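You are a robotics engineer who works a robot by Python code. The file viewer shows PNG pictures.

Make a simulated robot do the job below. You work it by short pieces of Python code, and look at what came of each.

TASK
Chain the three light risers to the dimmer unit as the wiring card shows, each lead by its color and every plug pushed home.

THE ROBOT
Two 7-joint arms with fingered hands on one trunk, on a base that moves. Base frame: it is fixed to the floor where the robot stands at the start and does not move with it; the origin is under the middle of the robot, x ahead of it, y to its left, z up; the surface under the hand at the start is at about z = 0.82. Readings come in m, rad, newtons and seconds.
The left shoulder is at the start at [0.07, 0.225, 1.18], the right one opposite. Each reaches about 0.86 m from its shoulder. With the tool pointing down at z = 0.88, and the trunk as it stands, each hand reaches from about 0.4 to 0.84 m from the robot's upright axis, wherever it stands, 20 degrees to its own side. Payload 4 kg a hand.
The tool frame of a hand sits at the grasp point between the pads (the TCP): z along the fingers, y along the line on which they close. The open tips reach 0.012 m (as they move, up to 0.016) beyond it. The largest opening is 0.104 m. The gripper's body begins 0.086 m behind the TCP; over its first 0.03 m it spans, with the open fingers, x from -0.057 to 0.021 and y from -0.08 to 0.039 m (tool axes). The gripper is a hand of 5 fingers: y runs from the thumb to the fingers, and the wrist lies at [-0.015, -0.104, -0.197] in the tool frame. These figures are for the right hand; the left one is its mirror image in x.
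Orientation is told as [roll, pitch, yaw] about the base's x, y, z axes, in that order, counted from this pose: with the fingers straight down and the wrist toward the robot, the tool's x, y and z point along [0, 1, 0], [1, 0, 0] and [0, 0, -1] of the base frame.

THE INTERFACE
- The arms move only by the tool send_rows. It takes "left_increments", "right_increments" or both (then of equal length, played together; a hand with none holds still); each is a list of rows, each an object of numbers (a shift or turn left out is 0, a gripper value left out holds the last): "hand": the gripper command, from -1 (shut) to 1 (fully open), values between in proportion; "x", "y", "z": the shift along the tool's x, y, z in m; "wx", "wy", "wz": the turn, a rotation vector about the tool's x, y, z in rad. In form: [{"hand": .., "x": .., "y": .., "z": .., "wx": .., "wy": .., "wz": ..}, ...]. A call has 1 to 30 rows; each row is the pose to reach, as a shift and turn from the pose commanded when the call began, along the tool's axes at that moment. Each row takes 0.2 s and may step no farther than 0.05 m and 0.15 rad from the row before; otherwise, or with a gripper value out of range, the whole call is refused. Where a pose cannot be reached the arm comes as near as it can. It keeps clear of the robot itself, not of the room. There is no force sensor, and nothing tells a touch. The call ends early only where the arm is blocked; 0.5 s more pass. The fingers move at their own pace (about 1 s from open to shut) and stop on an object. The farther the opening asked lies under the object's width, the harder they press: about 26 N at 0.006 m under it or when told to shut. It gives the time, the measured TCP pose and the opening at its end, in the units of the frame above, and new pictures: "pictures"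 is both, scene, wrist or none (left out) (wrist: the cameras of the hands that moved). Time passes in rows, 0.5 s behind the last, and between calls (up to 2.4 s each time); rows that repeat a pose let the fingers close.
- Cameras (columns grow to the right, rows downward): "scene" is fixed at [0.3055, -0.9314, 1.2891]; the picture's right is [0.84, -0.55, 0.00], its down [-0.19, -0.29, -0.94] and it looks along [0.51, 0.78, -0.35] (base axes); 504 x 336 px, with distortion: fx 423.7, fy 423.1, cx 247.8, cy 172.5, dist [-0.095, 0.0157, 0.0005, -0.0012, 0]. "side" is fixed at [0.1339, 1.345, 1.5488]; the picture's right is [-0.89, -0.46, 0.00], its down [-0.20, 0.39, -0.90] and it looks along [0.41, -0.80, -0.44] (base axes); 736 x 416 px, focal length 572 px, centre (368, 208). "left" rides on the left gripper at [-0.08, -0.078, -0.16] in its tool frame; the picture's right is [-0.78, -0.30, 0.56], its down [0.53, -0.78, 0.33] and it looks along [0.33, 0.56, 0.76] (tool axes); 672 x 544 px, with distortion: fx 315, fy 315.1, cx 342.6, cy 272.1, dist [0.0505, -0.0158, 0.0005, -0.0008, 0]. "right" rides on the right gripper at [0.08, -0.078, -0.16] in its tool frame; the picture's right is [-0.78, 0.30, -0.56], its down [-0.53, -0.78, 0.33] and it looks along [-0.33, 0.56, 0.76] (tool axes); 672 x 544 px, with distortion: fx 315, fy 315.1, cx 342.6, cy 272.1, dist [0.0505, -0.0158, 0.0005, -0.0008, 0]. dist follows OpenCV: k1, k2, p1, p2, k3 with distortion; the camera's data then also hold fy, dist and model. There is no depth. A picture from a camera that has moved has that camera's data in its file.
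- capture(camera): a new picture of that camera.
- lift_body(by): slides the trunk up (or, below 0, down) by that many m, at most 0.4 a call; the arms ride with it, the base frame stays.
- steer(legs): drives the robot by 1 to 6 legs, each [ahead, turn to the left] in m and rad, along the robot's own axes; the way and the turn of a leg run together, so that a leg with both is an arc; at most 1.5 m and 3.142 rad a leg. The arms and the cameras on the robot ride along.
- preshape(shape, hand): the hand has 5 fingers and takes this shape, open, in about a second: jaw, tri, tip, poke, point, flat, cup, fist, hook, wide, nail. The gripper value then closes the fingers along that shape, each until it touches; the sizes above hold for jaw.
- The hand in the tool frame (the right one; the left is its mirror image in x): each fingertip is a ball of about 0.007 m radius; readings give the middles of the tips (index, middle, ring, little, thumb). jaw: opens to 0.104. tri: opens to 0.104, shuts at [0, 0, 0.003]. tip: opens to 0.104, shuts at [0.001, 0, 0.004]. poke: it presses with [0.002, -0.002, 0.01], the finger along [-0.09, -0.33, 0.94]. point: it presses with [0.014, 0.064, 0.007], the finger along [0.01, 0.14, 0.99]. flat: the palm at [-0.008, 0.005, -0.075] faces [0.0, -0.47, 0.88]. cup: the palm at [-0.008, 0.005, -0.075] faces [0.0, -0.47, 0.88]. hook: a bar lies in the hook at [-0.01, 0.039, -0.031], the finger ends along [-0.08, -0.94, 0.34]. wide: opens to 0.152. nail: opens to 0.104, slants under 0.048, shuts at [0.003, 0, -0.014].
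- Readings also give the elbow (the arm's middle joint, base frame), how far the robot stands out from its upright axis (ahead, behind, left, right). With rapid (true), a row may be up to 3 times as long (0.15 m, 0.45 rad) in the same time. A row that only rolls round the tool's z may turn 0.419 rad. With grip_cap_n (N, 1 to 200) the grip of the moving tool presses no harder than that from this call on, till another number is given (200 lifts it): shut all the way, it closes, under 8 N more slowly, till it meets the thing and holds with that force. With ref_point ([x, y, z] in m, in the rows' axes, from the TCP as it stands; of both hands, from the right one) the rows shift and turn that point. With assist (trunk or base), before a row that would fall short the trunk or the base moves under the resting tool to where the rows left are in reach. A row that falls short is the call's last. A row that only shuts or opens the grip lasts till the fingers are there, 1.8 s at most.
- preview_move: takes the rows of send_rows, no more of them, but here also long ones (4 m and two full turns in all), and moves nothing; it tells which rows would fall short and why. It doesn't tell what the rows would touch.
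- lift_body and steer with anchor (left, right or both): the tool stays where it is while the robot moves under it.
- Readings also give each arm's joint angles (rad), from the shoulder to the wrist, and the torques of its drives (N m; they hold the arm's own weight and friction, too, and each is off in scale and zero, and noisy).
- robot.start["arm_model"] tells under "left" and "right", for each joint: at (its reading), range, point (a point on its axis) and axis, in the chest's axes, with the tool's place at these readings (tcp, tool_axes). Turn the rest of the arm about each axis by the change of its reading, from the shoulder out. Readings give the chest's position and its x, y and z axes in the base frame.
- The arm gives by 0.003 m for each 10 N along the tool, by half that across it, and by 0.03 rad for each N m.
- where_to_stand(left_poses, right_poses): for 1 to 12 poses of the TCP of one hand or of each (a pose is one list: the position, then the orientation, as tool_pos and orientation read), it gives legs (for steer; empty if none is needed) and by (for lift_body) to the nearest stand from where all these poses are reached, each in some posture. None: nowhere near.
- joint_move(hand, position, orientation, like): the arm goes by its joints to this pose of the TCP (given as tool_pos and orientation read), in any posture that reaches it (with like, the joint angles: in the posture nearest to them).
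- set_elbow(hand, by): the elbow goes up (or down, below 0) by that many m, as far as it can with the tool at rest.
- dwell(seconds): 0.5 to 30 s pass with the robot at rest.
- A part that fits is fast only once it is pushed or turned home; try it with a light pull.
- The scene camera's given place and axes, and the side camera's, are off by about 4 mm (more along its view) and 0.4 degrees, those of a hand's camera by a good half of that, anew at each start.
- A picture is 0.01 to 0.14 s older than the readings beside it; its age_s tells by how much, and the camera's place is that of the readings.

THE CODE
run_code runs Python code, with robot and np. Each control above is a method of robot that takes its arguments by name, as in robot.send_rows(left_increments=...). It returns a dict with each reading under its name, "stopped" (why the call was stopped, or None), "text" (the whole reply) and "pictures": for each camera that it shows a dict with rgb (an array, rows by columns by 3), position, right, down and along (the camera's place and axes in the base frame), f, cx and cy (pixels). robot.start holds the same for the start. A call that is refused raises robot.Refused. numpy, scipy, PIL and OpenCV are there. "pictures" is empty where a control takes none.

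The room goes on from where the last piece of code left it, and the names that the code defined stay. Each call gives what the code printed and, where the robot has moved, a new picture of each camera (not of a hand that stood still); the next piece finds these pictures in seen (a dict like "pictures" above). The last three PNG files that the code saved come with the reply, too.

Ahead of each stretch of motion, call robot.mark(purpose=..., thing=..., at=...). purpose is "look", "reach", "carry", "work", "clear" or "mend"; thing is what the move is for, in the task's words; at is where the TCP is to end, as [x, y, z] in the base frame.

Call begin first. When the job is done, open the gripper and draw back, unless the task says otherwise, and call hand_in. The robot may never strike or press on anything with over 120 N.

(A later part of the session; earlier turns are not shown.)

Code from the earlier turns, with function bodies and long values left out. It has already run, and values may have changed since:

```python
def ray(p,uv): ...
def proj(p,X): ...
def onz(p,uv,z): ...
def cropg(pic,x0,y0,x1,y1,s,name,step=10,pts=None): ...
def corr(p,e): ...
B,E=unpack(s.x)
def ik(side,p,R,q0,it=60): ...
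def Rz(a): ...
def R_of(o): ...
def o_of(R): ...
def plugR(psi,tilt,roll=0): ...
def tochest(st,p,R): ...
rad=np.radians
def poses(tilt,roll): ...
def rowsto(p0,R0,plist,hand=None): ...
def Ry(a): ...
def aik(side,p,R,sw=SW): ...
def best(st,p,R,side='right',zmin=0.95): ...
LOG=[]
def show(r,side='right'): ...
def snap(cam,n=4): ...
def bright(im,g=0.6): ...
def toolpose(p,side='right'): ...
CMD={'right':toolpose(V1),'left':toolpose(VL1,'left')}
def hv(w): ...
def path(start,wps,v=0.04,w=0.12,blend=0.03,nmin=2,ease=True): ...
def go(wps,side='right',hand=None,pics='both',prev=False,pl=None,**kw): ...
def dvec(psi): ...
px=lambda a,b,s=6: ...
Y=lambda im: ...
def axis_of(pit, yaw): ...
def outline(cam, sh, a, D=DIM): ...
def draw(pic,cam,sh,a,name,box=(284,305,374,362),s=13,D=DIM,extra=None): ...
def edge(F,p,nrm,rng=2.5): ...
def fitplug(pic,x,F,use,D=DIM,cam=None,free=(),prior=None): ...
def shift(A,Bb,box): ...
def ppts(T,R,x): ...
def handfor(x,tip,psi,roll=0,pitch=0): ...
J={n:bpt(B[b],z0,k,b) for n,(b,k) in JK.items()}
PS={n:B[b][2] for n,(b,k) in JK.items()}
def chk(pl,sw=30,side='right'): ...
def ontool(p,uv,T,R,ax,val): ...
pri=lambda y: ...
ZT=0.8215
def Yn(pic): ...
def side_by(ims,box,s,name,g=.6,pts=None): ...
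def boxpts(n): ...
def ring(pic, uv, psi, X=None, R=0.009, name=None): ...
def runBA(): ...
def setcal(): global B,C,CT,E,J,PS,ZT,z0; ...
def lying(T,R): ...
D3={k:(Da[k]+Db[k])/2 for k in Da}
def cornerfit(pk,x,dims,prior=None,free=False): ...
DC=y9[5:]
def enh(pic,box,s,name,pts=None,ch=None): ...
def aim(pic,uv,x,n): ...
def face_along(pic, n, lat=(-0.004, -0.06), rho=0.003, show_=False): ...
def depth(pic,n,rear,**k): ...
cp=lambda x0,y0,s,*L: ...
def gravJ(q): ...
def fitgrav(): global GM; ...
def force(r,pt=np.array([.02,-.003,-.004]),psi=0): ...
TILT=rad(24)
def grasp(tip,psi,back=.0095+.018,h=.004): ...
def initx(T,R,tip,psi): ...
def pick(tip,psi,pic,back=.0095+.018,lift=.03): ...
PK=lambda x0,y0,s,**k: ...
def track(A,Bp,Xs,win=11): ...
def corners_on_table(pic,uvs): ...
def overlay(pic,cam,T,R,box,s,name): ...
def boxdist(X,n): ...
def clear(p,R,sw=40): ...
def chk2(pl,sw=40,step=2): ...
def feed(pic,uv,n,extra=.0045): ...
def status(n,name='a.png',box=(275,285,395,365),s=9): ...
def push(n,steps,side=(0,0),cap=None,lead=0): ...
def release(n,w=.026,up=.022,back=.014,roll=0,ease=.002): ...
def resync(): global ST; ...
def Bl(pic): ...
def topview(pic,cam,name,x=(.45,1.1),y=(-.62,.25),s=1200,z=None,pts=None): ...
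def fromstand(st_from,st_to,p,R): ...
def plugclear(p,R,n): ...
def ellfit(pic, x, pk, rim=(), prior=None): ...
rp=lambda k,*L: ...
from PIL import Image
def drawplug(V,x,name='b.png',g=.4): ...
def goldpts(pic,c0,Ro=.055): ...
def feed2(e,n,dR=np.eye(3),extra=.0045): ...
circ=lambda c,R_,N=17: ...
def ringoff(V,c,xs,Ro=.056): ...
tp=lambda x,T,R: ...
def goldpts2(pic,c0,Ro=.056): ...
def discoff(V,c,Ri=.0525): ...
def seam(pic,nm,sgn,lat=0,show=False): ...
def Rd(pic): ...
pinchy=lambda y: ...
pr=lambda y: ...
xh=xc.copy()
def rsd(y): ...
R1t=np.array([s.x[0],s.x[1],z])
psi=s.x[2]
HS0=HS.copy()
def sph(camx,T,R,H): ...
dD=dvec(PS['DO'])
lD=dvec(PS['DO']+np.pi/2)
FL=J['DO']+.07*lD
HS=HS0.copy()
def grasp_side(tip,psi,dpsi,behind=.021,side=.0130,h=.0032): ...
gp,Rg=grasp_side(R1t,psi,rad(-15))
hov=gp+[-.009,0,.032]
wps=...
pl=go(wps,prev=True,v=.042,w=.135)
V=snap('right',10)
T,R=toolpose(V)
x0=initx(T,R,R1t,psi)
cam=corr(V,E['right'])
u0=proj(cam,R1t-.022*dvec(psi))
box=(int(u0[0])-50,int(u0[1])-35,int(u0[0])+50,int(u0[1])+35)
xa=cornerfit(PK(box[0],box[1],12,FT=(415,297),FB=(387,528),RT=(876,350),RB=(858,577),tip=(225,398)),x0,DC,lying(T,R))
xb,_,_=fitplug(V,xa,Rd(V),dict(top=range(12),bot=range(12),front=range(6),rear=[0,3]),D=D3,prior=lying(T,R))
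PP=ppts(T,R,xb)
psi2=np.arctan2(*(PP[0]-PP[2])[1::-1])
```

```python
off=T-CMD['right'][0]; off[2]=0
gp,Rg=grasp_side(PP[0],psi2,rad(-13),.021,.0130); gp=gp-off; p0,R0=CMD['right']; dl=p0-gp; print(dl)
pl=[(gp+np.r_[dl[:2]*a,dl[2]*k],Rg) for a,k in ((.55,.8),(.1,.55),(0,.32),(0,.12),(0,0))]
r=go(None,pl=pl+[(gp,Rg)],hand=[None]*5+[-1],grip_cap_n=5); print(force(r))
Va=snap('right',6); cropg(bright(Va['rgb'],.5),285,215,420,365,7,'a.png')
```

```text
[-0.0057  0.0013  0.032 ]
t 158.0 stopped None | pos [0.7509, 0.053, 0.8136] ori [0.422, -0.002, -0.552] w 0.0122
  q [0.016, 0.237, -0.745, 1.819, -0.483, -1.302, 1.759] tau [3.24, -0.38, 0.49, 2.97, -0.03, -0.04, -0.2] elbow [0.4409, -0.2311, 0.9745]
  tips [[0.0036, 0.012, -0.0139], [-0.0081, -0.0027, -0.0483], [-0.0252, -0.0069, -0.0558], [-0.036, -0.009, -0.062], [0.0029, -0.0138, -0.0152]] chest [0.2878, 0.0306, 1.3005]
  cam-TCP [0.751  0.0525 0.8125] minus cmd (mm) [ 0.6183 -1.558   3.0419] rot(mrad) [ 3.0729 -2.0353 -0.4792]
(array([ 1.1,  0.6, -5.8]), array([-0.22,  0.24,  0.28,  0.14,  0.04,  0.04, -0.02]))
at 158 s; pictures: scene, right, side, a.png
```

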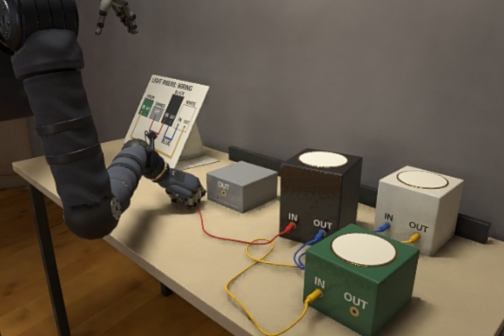

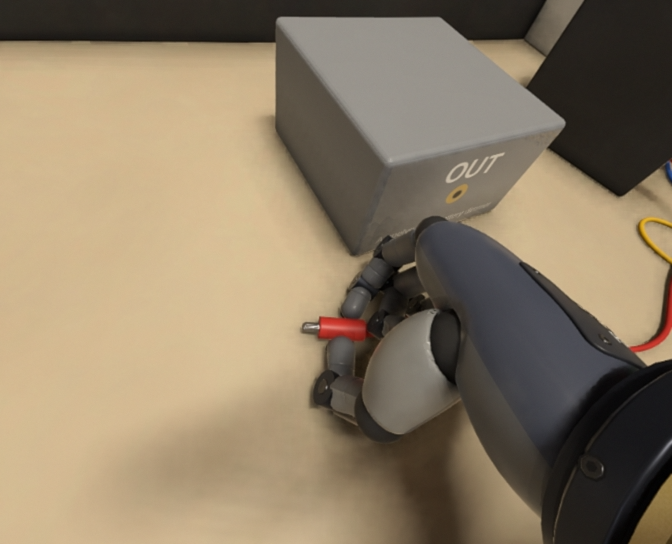

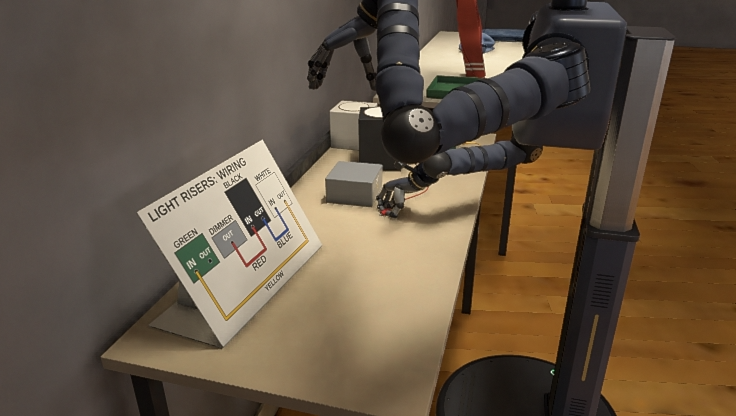

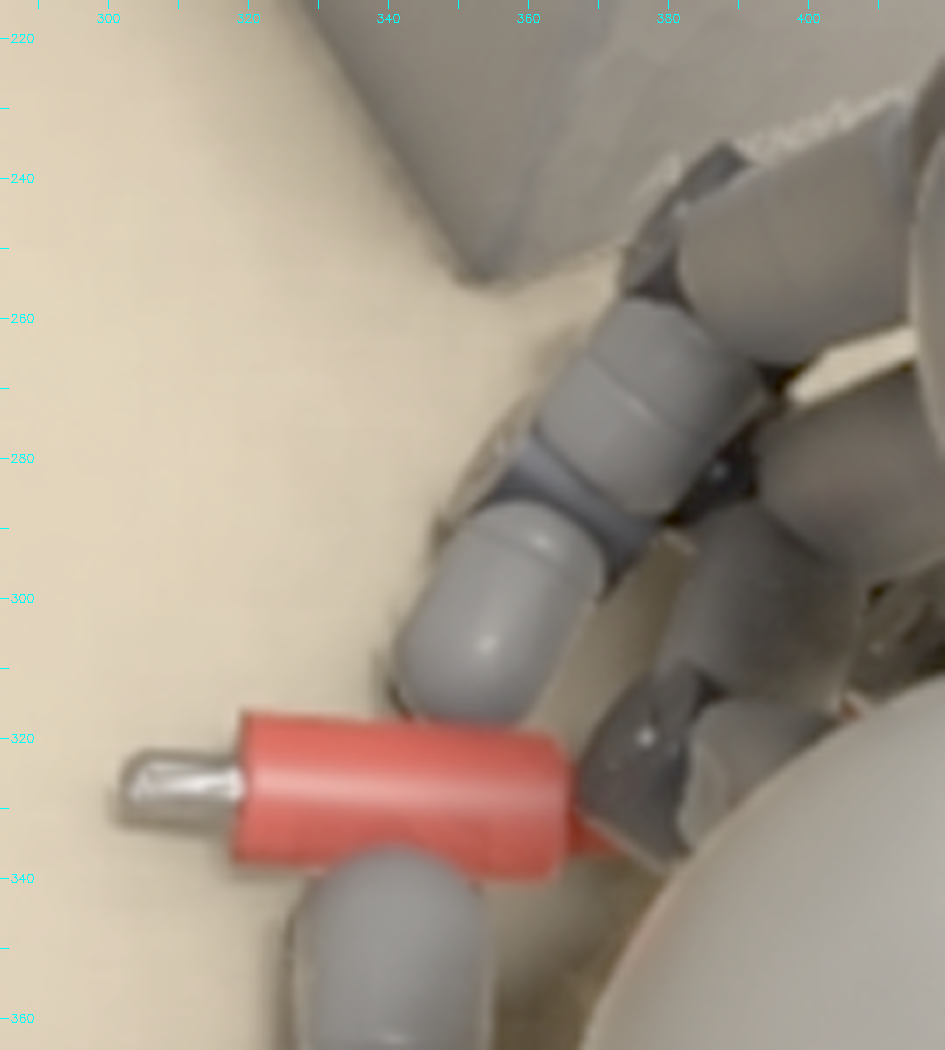

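```python
r=go(None,pl=[(gp+[-.0005*i,0,k],Rg) for i,k in enumerate((.002,.0027))],pics='wrist'); print(force(r))
V=snap('right',8); cropg(bright(V['rgb'],.5),292,302,376,357,14,'a.png')
```

```text
t 158.9 stopped None | pos [0.7498, 0.0511, 0.8129] ori [0.417, -0.003, -0.556] w 0.0091
  q [0.024, 0.248, -0.757, 1.82, -0.476, -1.312, 1.77] tau [4.63, -0.56, 0.65, 4.51, -0.4, 0.14, -0.12] elbow [0.4432, -0.233, 0.9815]
  tips [[0.0038, 0.0092, -0.0143], [-0.0075, -0.0031, -0.0542], [-0.0251, -0.0069, -0.0627], [-0.0365, -0.0076, -0.0668], [0.0037, -0.0127, -0.0156]] chest [0.2899, 0.0295, 1.3008]
  cam-TCP [0.7502 0.0519 0.812 ] minus cmd (mm) [ 0.3171 -2.1372 -0.0929] rot(mrad) [-1.1275  1.762  -0.9425]
(array([ 0.1, -0.2, -1.6]), array([ 0.03,  0.38,  0.1 ,  0.12,  0.02,  0.04, -0.04]))
at 159 s; pictures: scene, right, side, a.png
```

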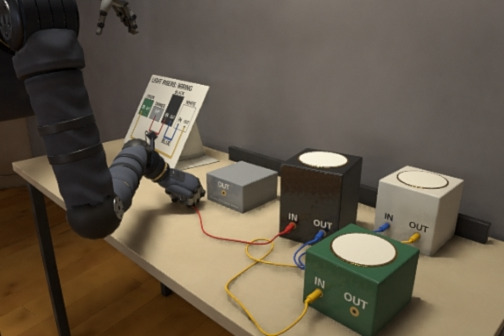

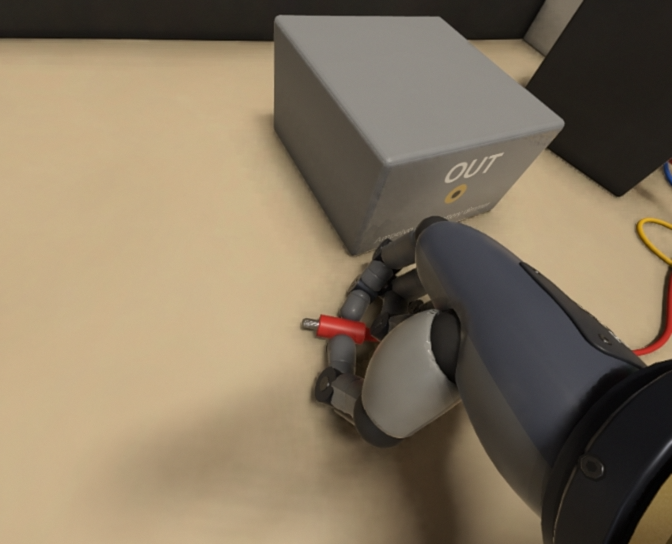

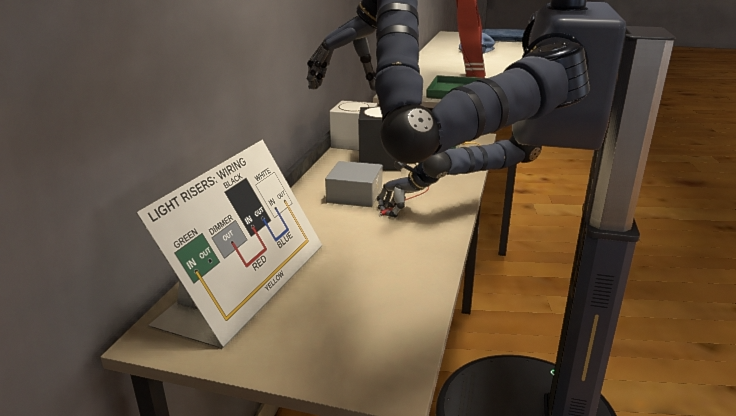

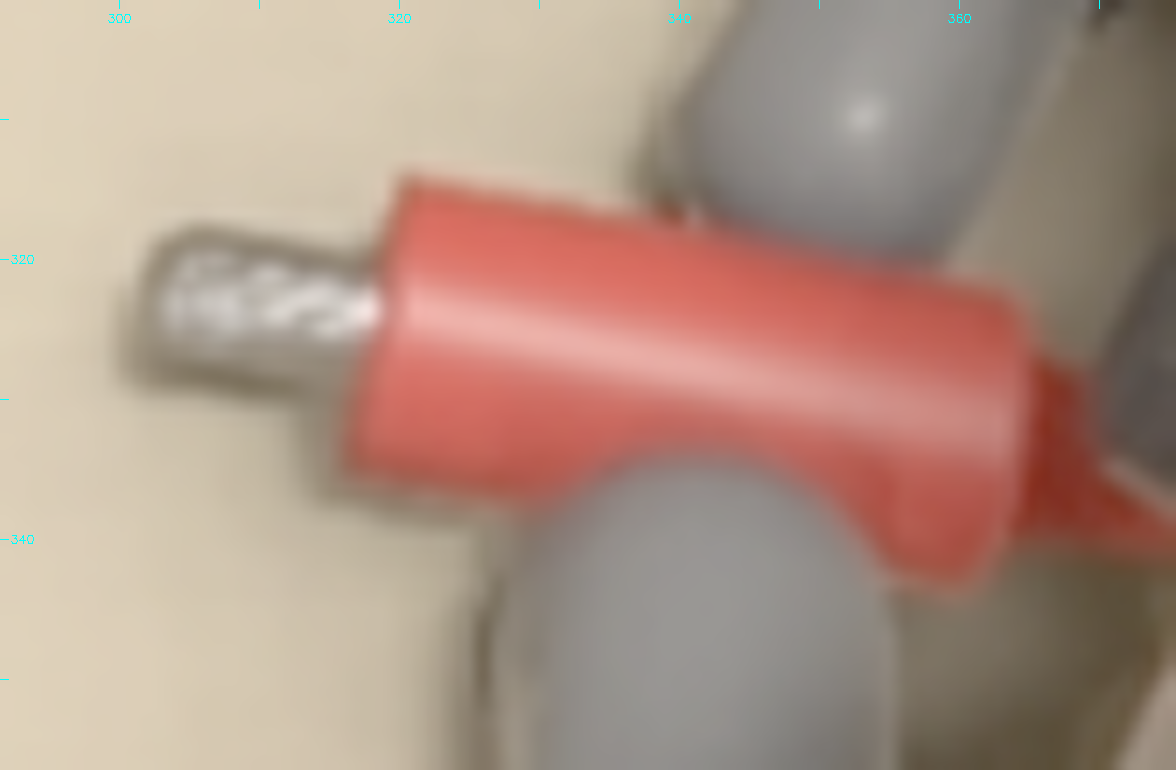

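```python
robot.mark(purpose='carry',thing='red lead plug to dimmer OUT',at=[.775,-.047,.847])
w_=np.array([-1,-.5,0])
r=go(None,pl=[(gp+a*w_+[0,0,k],Rg) for a,k in ((.001,.006),(.002,.011))],pics=None)
r=go(None,pl=[(gp+a*w_+[0,0,k],Rg) for a,k in ((.003,.015),(.005,.021),(.008,.028),(.011,.034))],hand=-1,grip_cap_n=12)
V=snap('right',8); cropg(bright(V['rgb'],.5),292,302,376,357,14,'a.png')
```

```text
t 159.6 stopped None | pos [0.7482, 0.0515, 0.8216] ori [0.417, -0.001, -0.553] w 0.0077
  q [0.019, 0.25, -0.756, 1.85, -0.473, -1.333, 1.754] tau [5.21, -0.94, 1.11, 4.74, -0.53, 0.29, -0.06] elbow [0.444, -0.2366, 0.9784]
  tips [[0.0038, 0.0112, -0.0138], [-0.0075, -0.0031, -0.0542], [-0.0249, -0.0059, -0.0625], [-0.0371, -0.0062, -0.0671], [0.0029, -0.0125, -0.0145]] chest [0.2899, 0.0295, 1.3008]
t 160.8 stopped None | pos [0.7406, 0.0458, 0.8452] ori [0.419, -0.001, -0.555] w 0.0067
  q [0.003, 0.26, -0.747, 1.941, -0.468, -1.396, 1.717] tau [4.83, -1.26, 0.92, 4.89, -0.53, 0.24, -0.13] elbow [0.436, -0.2383, 0.9795]
  tips [[0.004, 0.0098, -0.0132], [-0.0079, -0.003, -0.057], [-0.0243, -0.0047, -0.0648], [-0.0371, -0.0057, -0.0695], [0.0029, -0.0125, -0.0145]] chest [0.29, 0.0294, 1.3008]
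  cam-TCP [0.7403 0.047  0.8439] minus cmd (mm) [ 0.9679 -1.4998  0.4692] rot(mrad) [-3.008  -1.0025  0.2385]
at 161 s; pictures: scene, right, side, a.png
```

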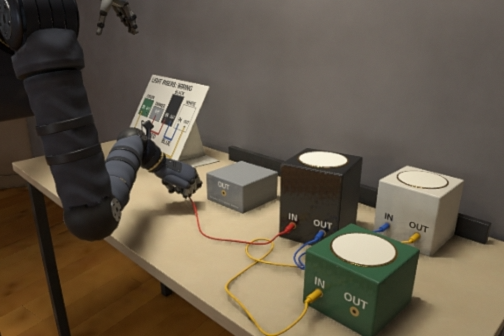

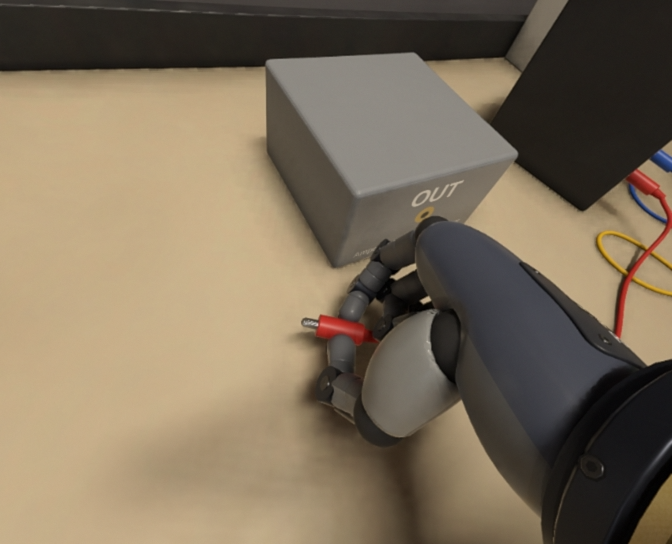

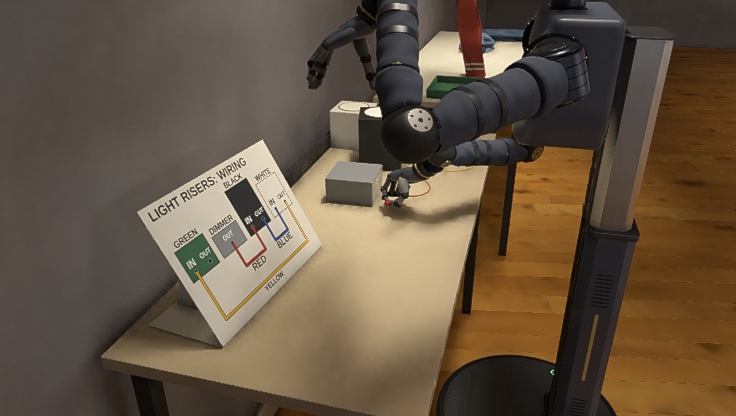

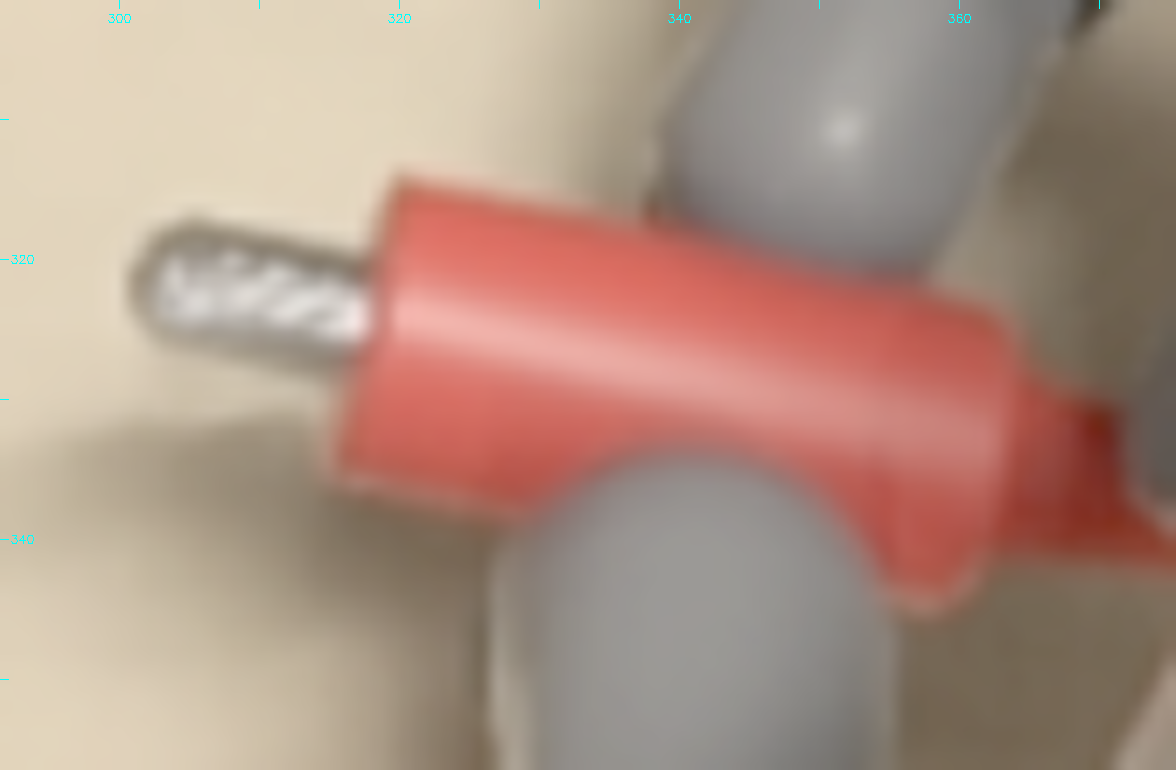

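```python
pr=lambda y:pinchy(y)+[(y[3]-rad(23))/rad(2.5)]
xc=ellfit(V,xh,PK(292,302,14,FT=(398,172),FB=(330,470),RT=(1003,310),RB=(935,612),tip=(128,283)),rp('r',(1017,375),(1005,470),(980,565)),prior=pr)
xh=xc.copy(); xm=xc.copy(); xm[4]=rad(-7)
n='DO'; d=dvec(PS[n]); l=dvec(PS[n]+np.pi/2)
for ro in (12,18,24):
    for k in (-.016,.016):
        p_,R_=handfor(xh,J[n]+k*d,PS[n],rad(ro)); 
        print(ro,k,[(sw,None if clear(p_,R_,sw)[1] is None else round(clear(p_,R_,sw)[1],2)) for sw in (10,25,40,55)],clear(p_,R_)[0]['D'],clear(p_,R_)[0]['T'])
pre=handfor(xm,J[n]-.016*d,PS[n],rad(20)); print(pre[0])
wps=[(np.array([.742,.0,.862]),plugR(rad(35),TILT,rad(10))),(pre[0]-.016*d+.006*l+[0,0,.005],plugR(rad(13),TILT,rad(18))),pre]
pl=go(wps,prev=True,v=.03,w=.12,blend=.015); chk2(pl,step=1)
print(robot.preview_move(right_increments=rowsto(*CMD['right'],pl+[(pre[0]+k*d,pre[1]) for k in (.02,.04)]))['text'])
```

```text
sh [17.3408 -4.6672 -6.9235] pit,yaw [21.1896 -9.9842] tip [25.9893 -6.3001 -3.5707] pinch [  2.6485  -1.8932 -12.6192] rms 0.93 sd [0.3 0.3 0.6] 1.4
12 -0.016 [(10, np.float64(0.13)), (25, np.float64(0.06)), (40, np.float64(0.05)), (55, np.float64(0.09))] (27, 15) (28, 0)
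12 0.016 [(10, np.float64(0.16)), (25, np.float64(0.1)), (40, np.float64(0.09)), (55, np.float64(0.12))] (-5, 15) (28, 0)
18 -0.016 [(10, np.float64(0.15)), (25, np.float64(0.11)), (40, np.float64(0.12)), (55, np.float64(0.14))] (27, 15) (25, 1)
18 0.016 [(10, np.float64(0.18)), (25, np.float64(0.14)), (40, np.float64(0.15)), (55, np.float64(0.2))] (-5, 15) (25, 1)
24 -0.016 [(10, np.float64(0.18)), (25, np.float64(0.16)), (40, np.float64(0.19)), (55, np.float64(0.16))] (27, 15) (21, 1)
24 0.016 [(10, np.float64(0.21)), (25, np.float64(0.19)), (40, np.float64(0.21)), (55, np.float64(0.21))] (-5, 15) (21, 1)
[ 0.777  -0.0429  0.8463]
11 rows
every row is in reach
right fingertips at the last pose, as now bent (base frame): [[0.779, -0.058, 0.857], [0.754, -0.062, 0.897], [0.735, -0.062, 0.898], [0.722, -0.063, 0.9], [0.775, -0.037, 0.866]]
[0.74  0.045 0.845] {'D': (21, 2), 'T': (30, 0)} (np.float64(0.46), array([ 0.29,  0.47, -1.09,  1.95, -0.27, -1.55,  2.07]))
[0.74  0.036 0.848] {'D': (25, 2), 'T': (33, 0)} (np.float64(0.42), array([ 0.29,  0.47, -1.07,  1.96, -0.24, -1.59,  2.12]))
[0.741 0.024 0.853] {'D': (31, 2), 'T': (36, 0)} (np.float64(0.36), array([ 0.28,  0.48, -1.04,  1.98, -0.2 , -1.64,  2.18]))
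[0.741 0.013 0.857] {'D': (38, 2), 'T': (40, 0)} (np.float64(0.31), array([ 0.28,  0.48, -1.01,  2.  , -0.15, -1.7 ,  2.24]))
[0.742 0.001 0.861] {'D': (44, 2), 'T': (43, 0)} (np.float64(0.26), array([ 0.27,  0.49, -0.97,  2.02, -0.11, -1.74,  2.31]))
[ 0.747 -0.01   0.859] {'T': (41, 0)} (np.float64(0.24), array([ 0.26,  0.49, -0.93,  2.01, -0.08, -1.76,  2.38]))
[ 0.751 -0.021  0.857] {'T': (37, 1)} (np.float64(0.23), array([ 0.25,  0.5 , -0.9 ,  2.  , -0.05, -1.77,  2.45]))
[ 0.756 -0.032  0.854] {'T': (32, 1)} (np.float64(0.22), array([ 0.25,  0.5 , -0.86,  1.98, -0.01, -1.78,  2.52]))
[ 0.763 -0.041  0.851] {'T': (28, 1)} (np.float64(0.21), array([ 0.25,  0.49, -0.82,  1.96,  0.03, -1.8 ,  2.58]))
[ 0.772 -0.042  0.848] {'D': (35, 15), 'T': (25, 1)} (np.float64(0.18), array([ 0.28,  0.47, -0.79,  1.9 ,  0.1 , -1.82,  2.59]))
[ 0.777 -0.043  0.846] {'D': (29, 15), 'T': (23, 1)} (np.float64(0.17), array([ 0.3 ,  0.46, -0.78,  1.87,  0.14, -1.83,  2.59]))
[ 0.777 -0.043  0.846] {'D': (29, 15), 'T': (23, 1)} (np.float64(0.17), array([ 0.3 ,  0.46, -0.78,  1.87,  0.14, -1.83,  2.59]))
every row is in reach
right fingertips at the last pose, as now bent (base frame): [[0.818, -0.049, 0.857], [0.793, -0.052, 0.897], [0.774, -0.053, 0.898], [0.761, -0.054, 0.9], [0.814, -0.028, 0.866]]
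at 161 s; pictures: scene, side
```

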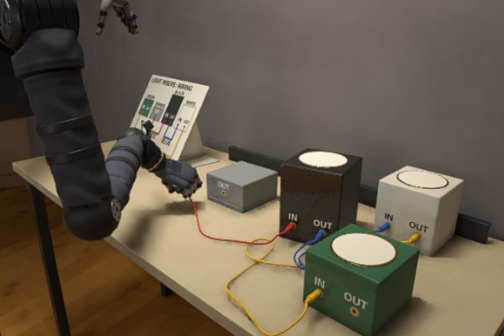

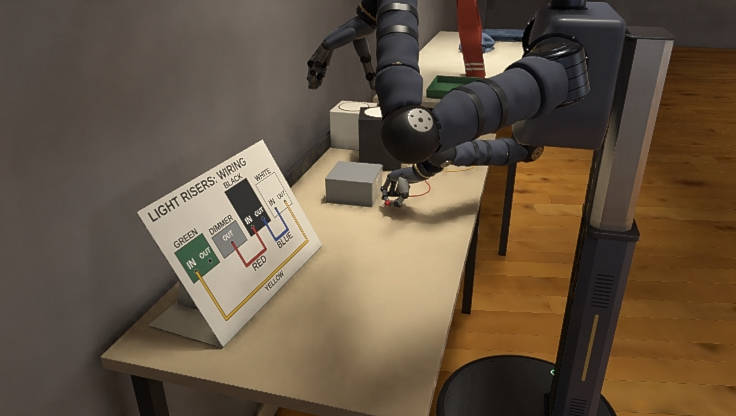

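```python
r=go(None,pl=pl); print(force(r,psi=PS[n]))
V=snap('right',20); cropg(bright(V['rgb'],.5),292,302,376,357,14,'a.png')
cam=corr(V,E['right']); u0=proj(cam,J[n]); print(u0)
rgb=V['rgb'].astype(float); G=(rgb[...,0]+rgb[...,1])/2-rgb[...,2]; x0_,y0_=int(u0[0])-20,int(u0[1])-22
Gi=np.clip((G-12)/(G[y0_+8:y0_+36,x0_+12:x0_+28].max()-12),0,1)*255
cropg(np.dstack([Gi]*3).astype(np.uint8),x0_,y0_,x0_+40,y0_+45,20,'b.png',pts=proj(cam,circ(J[n],.008)))
Image.fromarray(bright(V['rgb'],.7)).resize((1344,1088),Image.BICUBIC).save('c.png')
```

```text
t 163.4 stopped None | pos [0.779, -0.0432, 0.8481] ori [0.327, 0.345, -1.461] w 0.0067
  q [0.08, 0.131, -0.394, 1.873, -0.264, -1.81, 2.166] tau [6.91, -0.7, 0.35, 4.72, -0.4, 0.11, -0.03] elbow [0.4583, -0.1966, 0.9753]
  tips [[0.004, 0.0098, -0.0132], [-0.0079, -0.003, -0.057], [-0.0243, -0.0047, -0.0648], [-0.0371, -0.0057, -0.0695], [0.0029, -0.0125, -0.0145]] chest [0.2898, 0.0296, 1.301]
  cam-TCP [ 0.7789 -0.0434  0.8469] minus cmd (mm) [ 1.9243 -0.5049  0.5281] rot(mrad) [-2.691  -1.9651 -1.7879]
(array([ 0.2, -0.2,  0.1]), array([ 0.32,  0.21,  0.04, -0.04,  0.02, -0.02, -0.03]))
[275.3255 315.3169]
at 163 s; pictures: scene, right, side, a.png, b.png, c.png
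```

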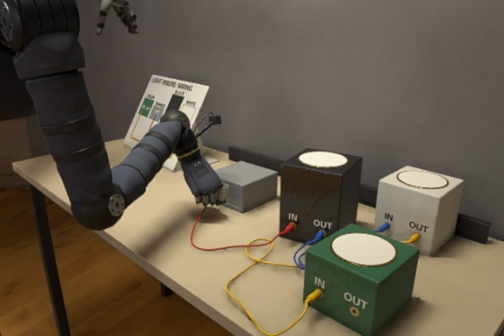

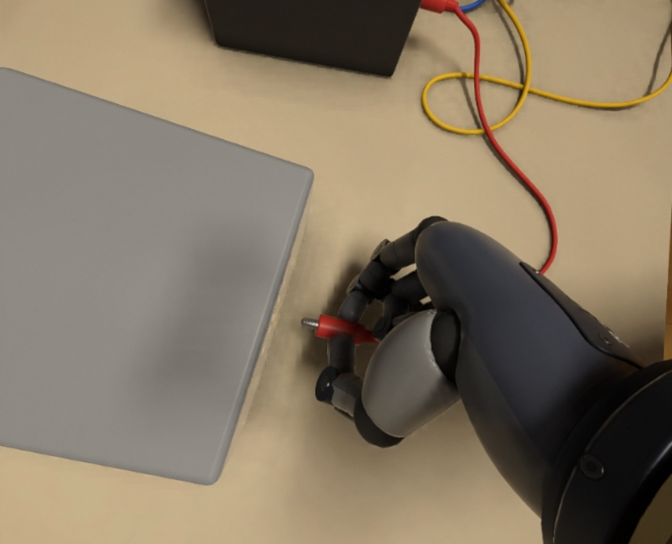

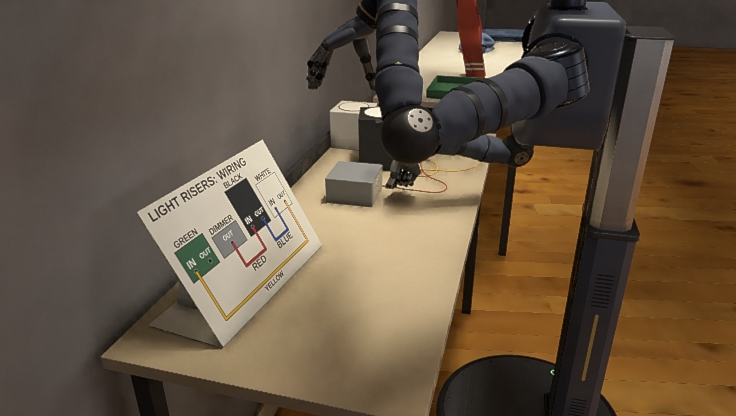

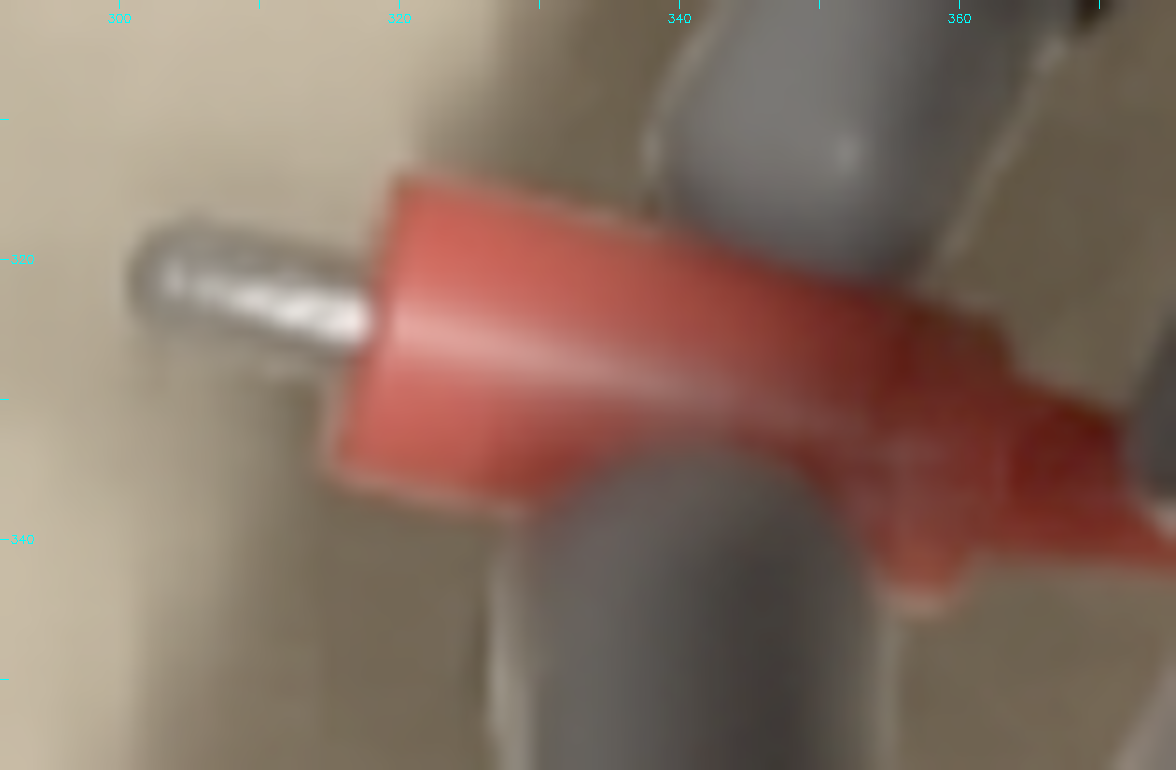

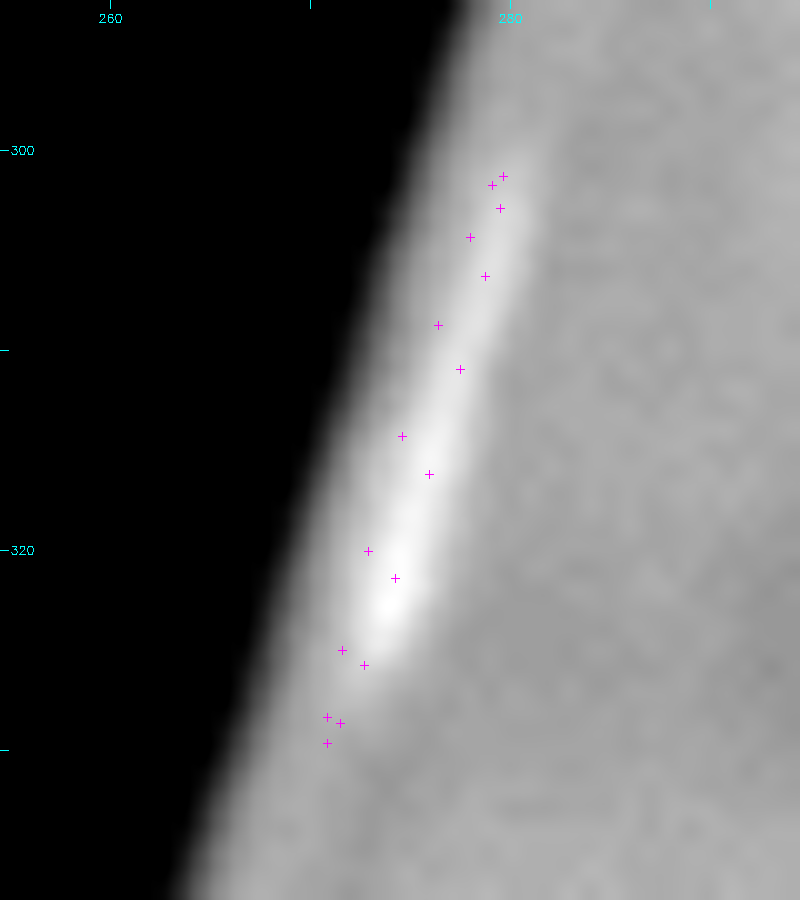

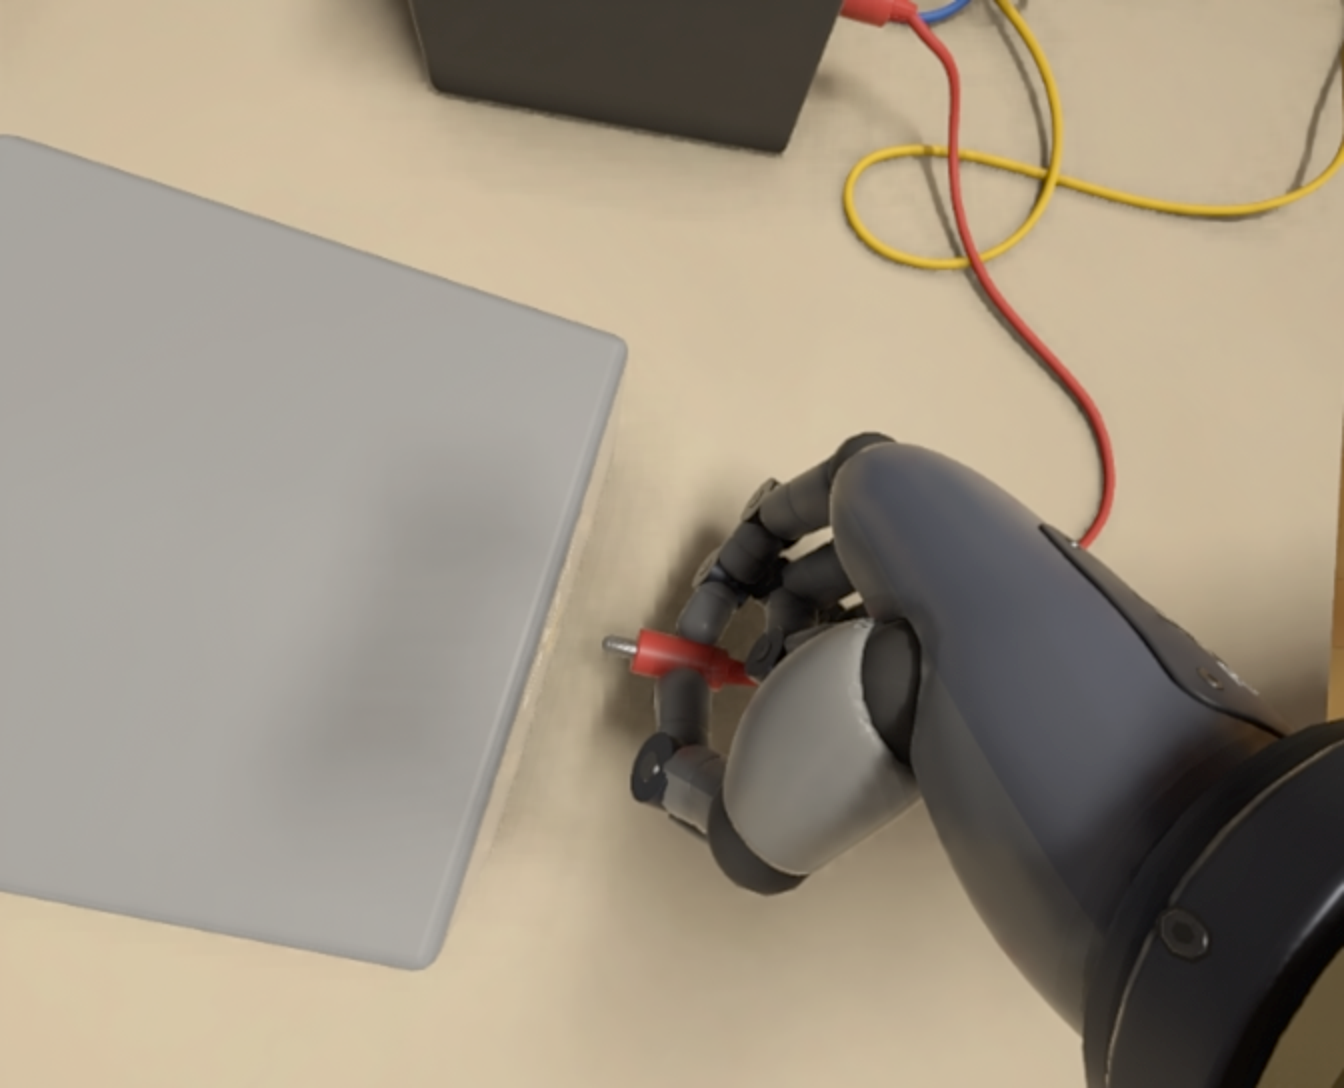

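```python
xc=ellfit(V,xh,PK(292,302,14,FT=(398,172),FB=(328,470),RT=(1000,312),RB=(932,612),tip=(128,281)),rp('r',(1014,375),(1003,470),(976,565)),prior=pr)
xh=(xh+xc)/2
e=aim(V,(276.6,313.6),xh,n)
FG=rgb[...,2]-rgb[...,0]; out={}
for s_ in (1,-1):
    L_=[]
    for a in (.012,.025,.04,.055,.07):
        c=J[n]+a*d+s_*.0695*l; c[2]=ZT+.076; u=proj(cam,c); nn=proj(cam,c+s_*.001*l)-u; nn/=np.linalg.norm(nn)
        if u[0]<6: continue
        q,_=edge(FG,u,nn,7); L_.append(Rz(PS[n]).T@(onz(cam,q,c[2])-J[n])*1000)
    out[s_]=np.array(L_); print(s_,out[s_][:,:2].round(2).tolist())
print('cam',(Rz(PS[n]).T@(cam['position']-J[n])*1000).round(1))
```

```text
sh [17.2516 -4.5068 -6.577 ] pit,yaw [20.9987 -9.8484] tip [25.9148 -6.1177 -3.2518] pinch [  2.5343  -1.7701 -12.2261] rms 0.88 sd [0.3 0.3 0.6] 1.4
jack seen - model [-0.4 -1.1  0. ] tip-jack (along,left,up) [-13.9   0.6   0.5] axis yaw,up [2.6 1.1]
1 [[12.0, 68.75], [25.0, 68.73], [40.0, 68.74], [55.0, 68.68], [70.0, 68.66]]
-1 [[12.0, -70.67], [25.0, -70.74], [40.0, -70.74], [55.0, -70.76], [70.0, -70.8]]
cam [-11.1   9.2 179.1]
at 163 s; pictures: none, as the robot has not moved
```

```python
S0=snap('scene',12); Vp=V
robot.mark(purpose='work',thing='push red plug into dimmer OUT',at=[float(v) for v in CMD['right'][0]+.025*d])
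r=feed2(np.array([-.0139,.0003,.0002]),n,extra=.004); V=status(n,box=(285,295,385,400),s=9)
def dfront(V):
    cam=corr(V,E['right']); rgb=V['rgb'].astype(float); FG=rgb[...,2]-rgb[...,0]; L_=[]
    for b in (-.06,-.05,-.04,.05,.06):
        c=J['DO']+b*l; c[2]=ZT+.0745; u=proj(cam,c); nn=proj(cam,c-.001*d)-u; nn/=np.linalg.norm(nn)
        q,_=edge(FG,u,nn,7); L_.append((onz(cam,q,c[2])-J['DO'])@d*1000)
    return np.round(L_,1)
print(dfront(Vp),dfront(V))
```

```text
t 164.5 stopped None | pos [0.7943, -0.0403, 0.8482] ori [0.328, 0.344, -1.459] w 0.0064
  q [0.12, 0.12, -0.386, 1.82, -0.258, -1.796, 2.154] tau [8.39, -0.37, 0.85, 4.55, -0.49, 0.44, -0.01] elbow [0.47, -0.1901, 0.9782]
  tips [[0.004, 0.0098, -0.0132], [-0.0079, -0.003, -0.057], [-0.0243, -0.0047, -0.0648], [-0.0371, -0.0057, -0.0695], [0.0029, -0.0125, -0.0145]] chest [0.2896, 0.0296, 1.301]
  cam-TCP [ 0.7938 -0.0399  0.8478] minus cmd (mm) [-0.6152 -0.9194  1.6542] rot(mrad) [-2.7641 -0.8785  0.0777]
force (array([ 2.5, -0.6, -0.9]), array([ 0.65,  0.39,  0.24, -0.06,  0.06, -0.03, -0.05]))
tip (no slip) - jack [ 1.1 -0.6  1.4]
[-0.5 -0.3 -0.3 -0.3 -0.3] [0.7 0.6 0.6 0.7 0.7]
at 165 s; pictures: scene, right, side, a.png
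```

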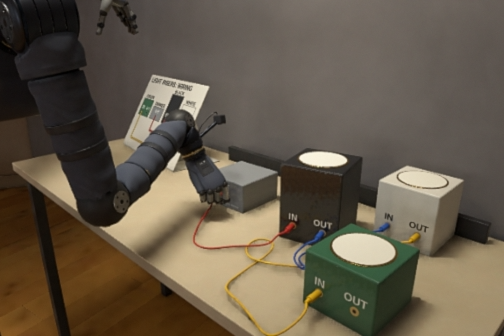

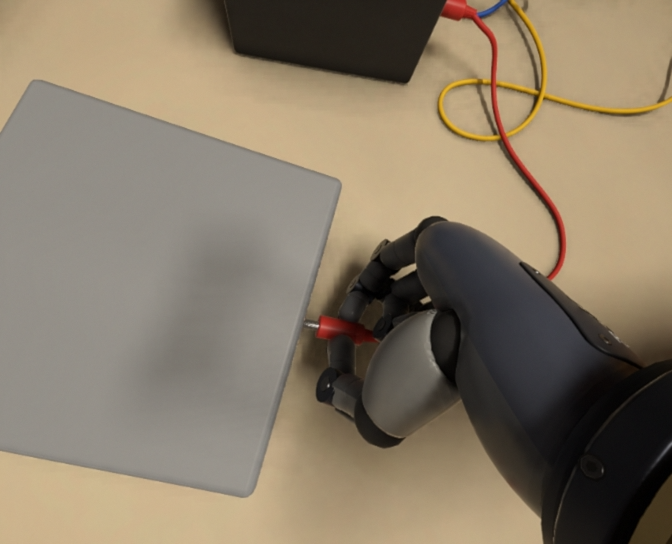

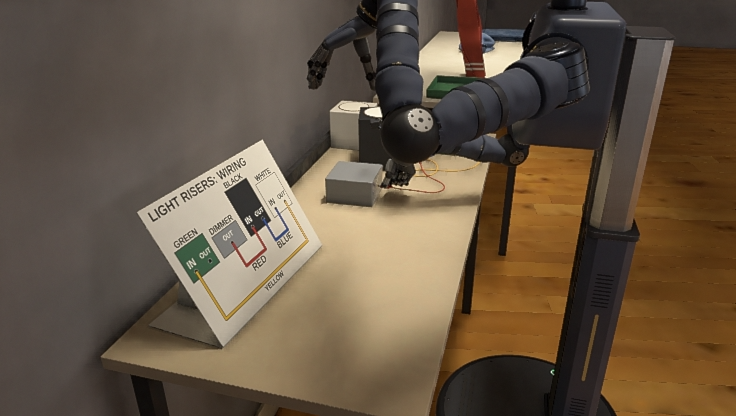

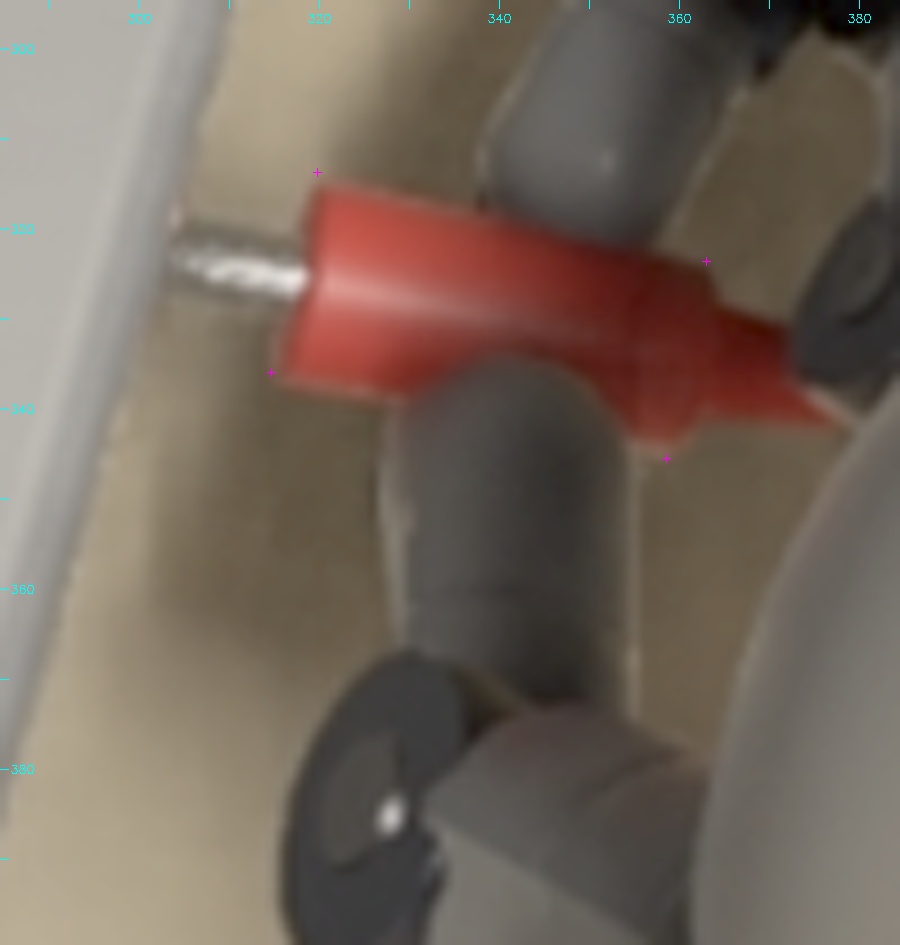

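```python
V=snap('right',20)
def dsides(V):
    cam=corr(V,E['right']); rgb=V['rgb'].astype(float); FG=rgb[...,2]-rgb[...,0]; out={}
    for s_ in (1,-1):
        L_=[]
        for a in (.012,.025,.04,.055):
            c=J['DO']+a*d+s_*.0695*l; c[2]=ZT+.076; u=proj(cam,c); nn=proj(cam,c+s_*.001*l)-u; nn/=np.linalg.norm(nn)
            q,_=edge(FG,u,nn,7); L_.append((onz(cam,q,c[2])-J['DO'])@l*1000)
        out[s_]=np.mean(L_)
    w=out[1]-out[-1]; h=(cam['position'][2]-ZT-.076)*1000
    T,R=toolpose(V); print('centre',round((out[1]+out[-1])/2,2),'width',round(w,2),'box z offset if 139.45',round(h*(1-139.45/w),2),'tip-J',tp(xh,T,R))
dsides(Vp); dsides(V)
# jack heights from oblique hand pictures: intersect the ring centre's ray with the face plane found from the same picture's bottom edge
def jackh(pic,nm,bs):
    cam=corr(pic,E['right']); d_=dvec(PS[nm]); l_=dvec(PS[nm]+np.pi/2); L=pic['rgb'].astype(float).mean(2)
    uv,dr,sd=ring(dict(cam),proj(cam,J[nm]),PS[nm],J[nm],R=.008); o,v=ray(cam,uv); al=[]
    for b in bs:
        c=J[nm]+b*l_; c[2]=ZT+.0015; u=proj(cam,c); nn=proj(cam,c-.001*d_)-u; nn/=np.linalg.norm(nn); q,_=edge(-L,u,nn,4); al.append((onz(cam,q,c[2])-J[nm])@d_)
    a=np.median(al); P=o+v*((J[nm]+a*d_-o)@d_)/(v@d_); P0=o+v*((J[nm]-o)@d_)/(v@d_)
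    print(nm,'ring',uv.round(1),round(dr,2),round(sd,2),'edge along',np.round(np.array(al)*1000,1),'jack-J',(Rz(PS[nm]).T@(P-J[nm])*1000).round(1),'on model plane',(Rz(PS[nm]).T@(P0-J[nm])*1000).round(1))
for i in (43,44,46):
    jackh(LOG[i][2]['pictures']['right'],'DO',(-.05,-.025,0,.025,.05))
for i in (44,46): 
    try: jackh(LOG[i][2]['pictures']['right'],'KI',(.01,.02,.028))
    except Exception as ex: print(ex)
for i in (57,58,60): jackh(LOG[i][2]['pictures']['right'],'DO',(-.055,-.04,-.025,-.01))
print(np.array([[k,*J[k]] for k in J],dtype=object))
cropg(bright(V['rgb'],.5),292,302,376,357,14,'a.png')
```

```text
centre -1.0 width 139.45 box z offset if 139.45 0.0 tip-J [-14.3  -0.5   0.5]
centre 0.07 width 141.12 box z offset if 139.45 1.69 tip-J [ 1.1 -0.6  1.4]
DO ring [364.2 126. ] 0.12 0.06 edge along [-3.6 -3.8 -3.3 -3.2 -2.6] jack-J [-3.3 -3.7  1.7] on model plane [ 0.  -1.7 -0.6]
DO ring [358.   88.7] 0.09 0.06 edge along [-3.4 -2.6 -3.  -2.7 -1.9] jack-J [-2.7 -2.3  1.8] on model plane [-0.  -0.7  0.2]
DO ring [351.2 121.7] 0.12 0.09 edge along [-1.4 -0.9  0.2 -0.1 -0.1] jack-J [-0.1  0.3  1.7] on model plane [0.  0.4 1.6]
Residuals are not finite in the initial point.
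KI ring [616.4 324.2] 0.14 0.47 edge along [ 1.2 -1.2  1.3] jack-J [ 1.2 -1.3  0.6] on model plane [-0.  -0.2  1.7]
DO ring [513.1 220.2] 0.13 0.13 edge along [-1.4 -1.4 -0.4  1.8] jack-J [-0.9  0.6 -0.1] on model plane [-0.  -0.5 -1.1]
DO ring [531.8 183. ] 0.09 0.1 edge along [-3.3 -3.4 -3.5 -3.4] jack-J [-3.4  1.2  1.3] on model plane [-0.  -3.1 -1.7]
DO ring [504.5 213. ] 0.11 0.16 edge along [-2.4 -2.4 -3.2  1.4] jack-J [-2.4  1.3  2.3] on model plane [-0.  -1.8 -0.4]
[['DO' np.float64(0.8157805013158677) np.float64(-0.03504272167799154) np.float64(0.8593026695060451)]
 ['KI' np.float64(0.8499447727440282) np.float64(-0.2807335231015604) np.float64(0.8593026695060451)]
 ['KO' np.float64(0.8805202223126342) np.float64(-0.3440422143945361) np.float64(0.8593026695060451)]
 ['WI' np.float64(1.0280625057543358) np.float64(-0.39955692920060315) np.float64(0.8593026695060451)]
 ['WO' np.float64(1.0420098562517974) np.float64(-0.46846498332820574) np.float64(0.8593026695060451)]
 ['GI' np.float64(0.7297015695183086) np.float64(-0.5002733189992727) np.float64(0.8593026695060451)]]
at 165 s; pictures: a.png
```

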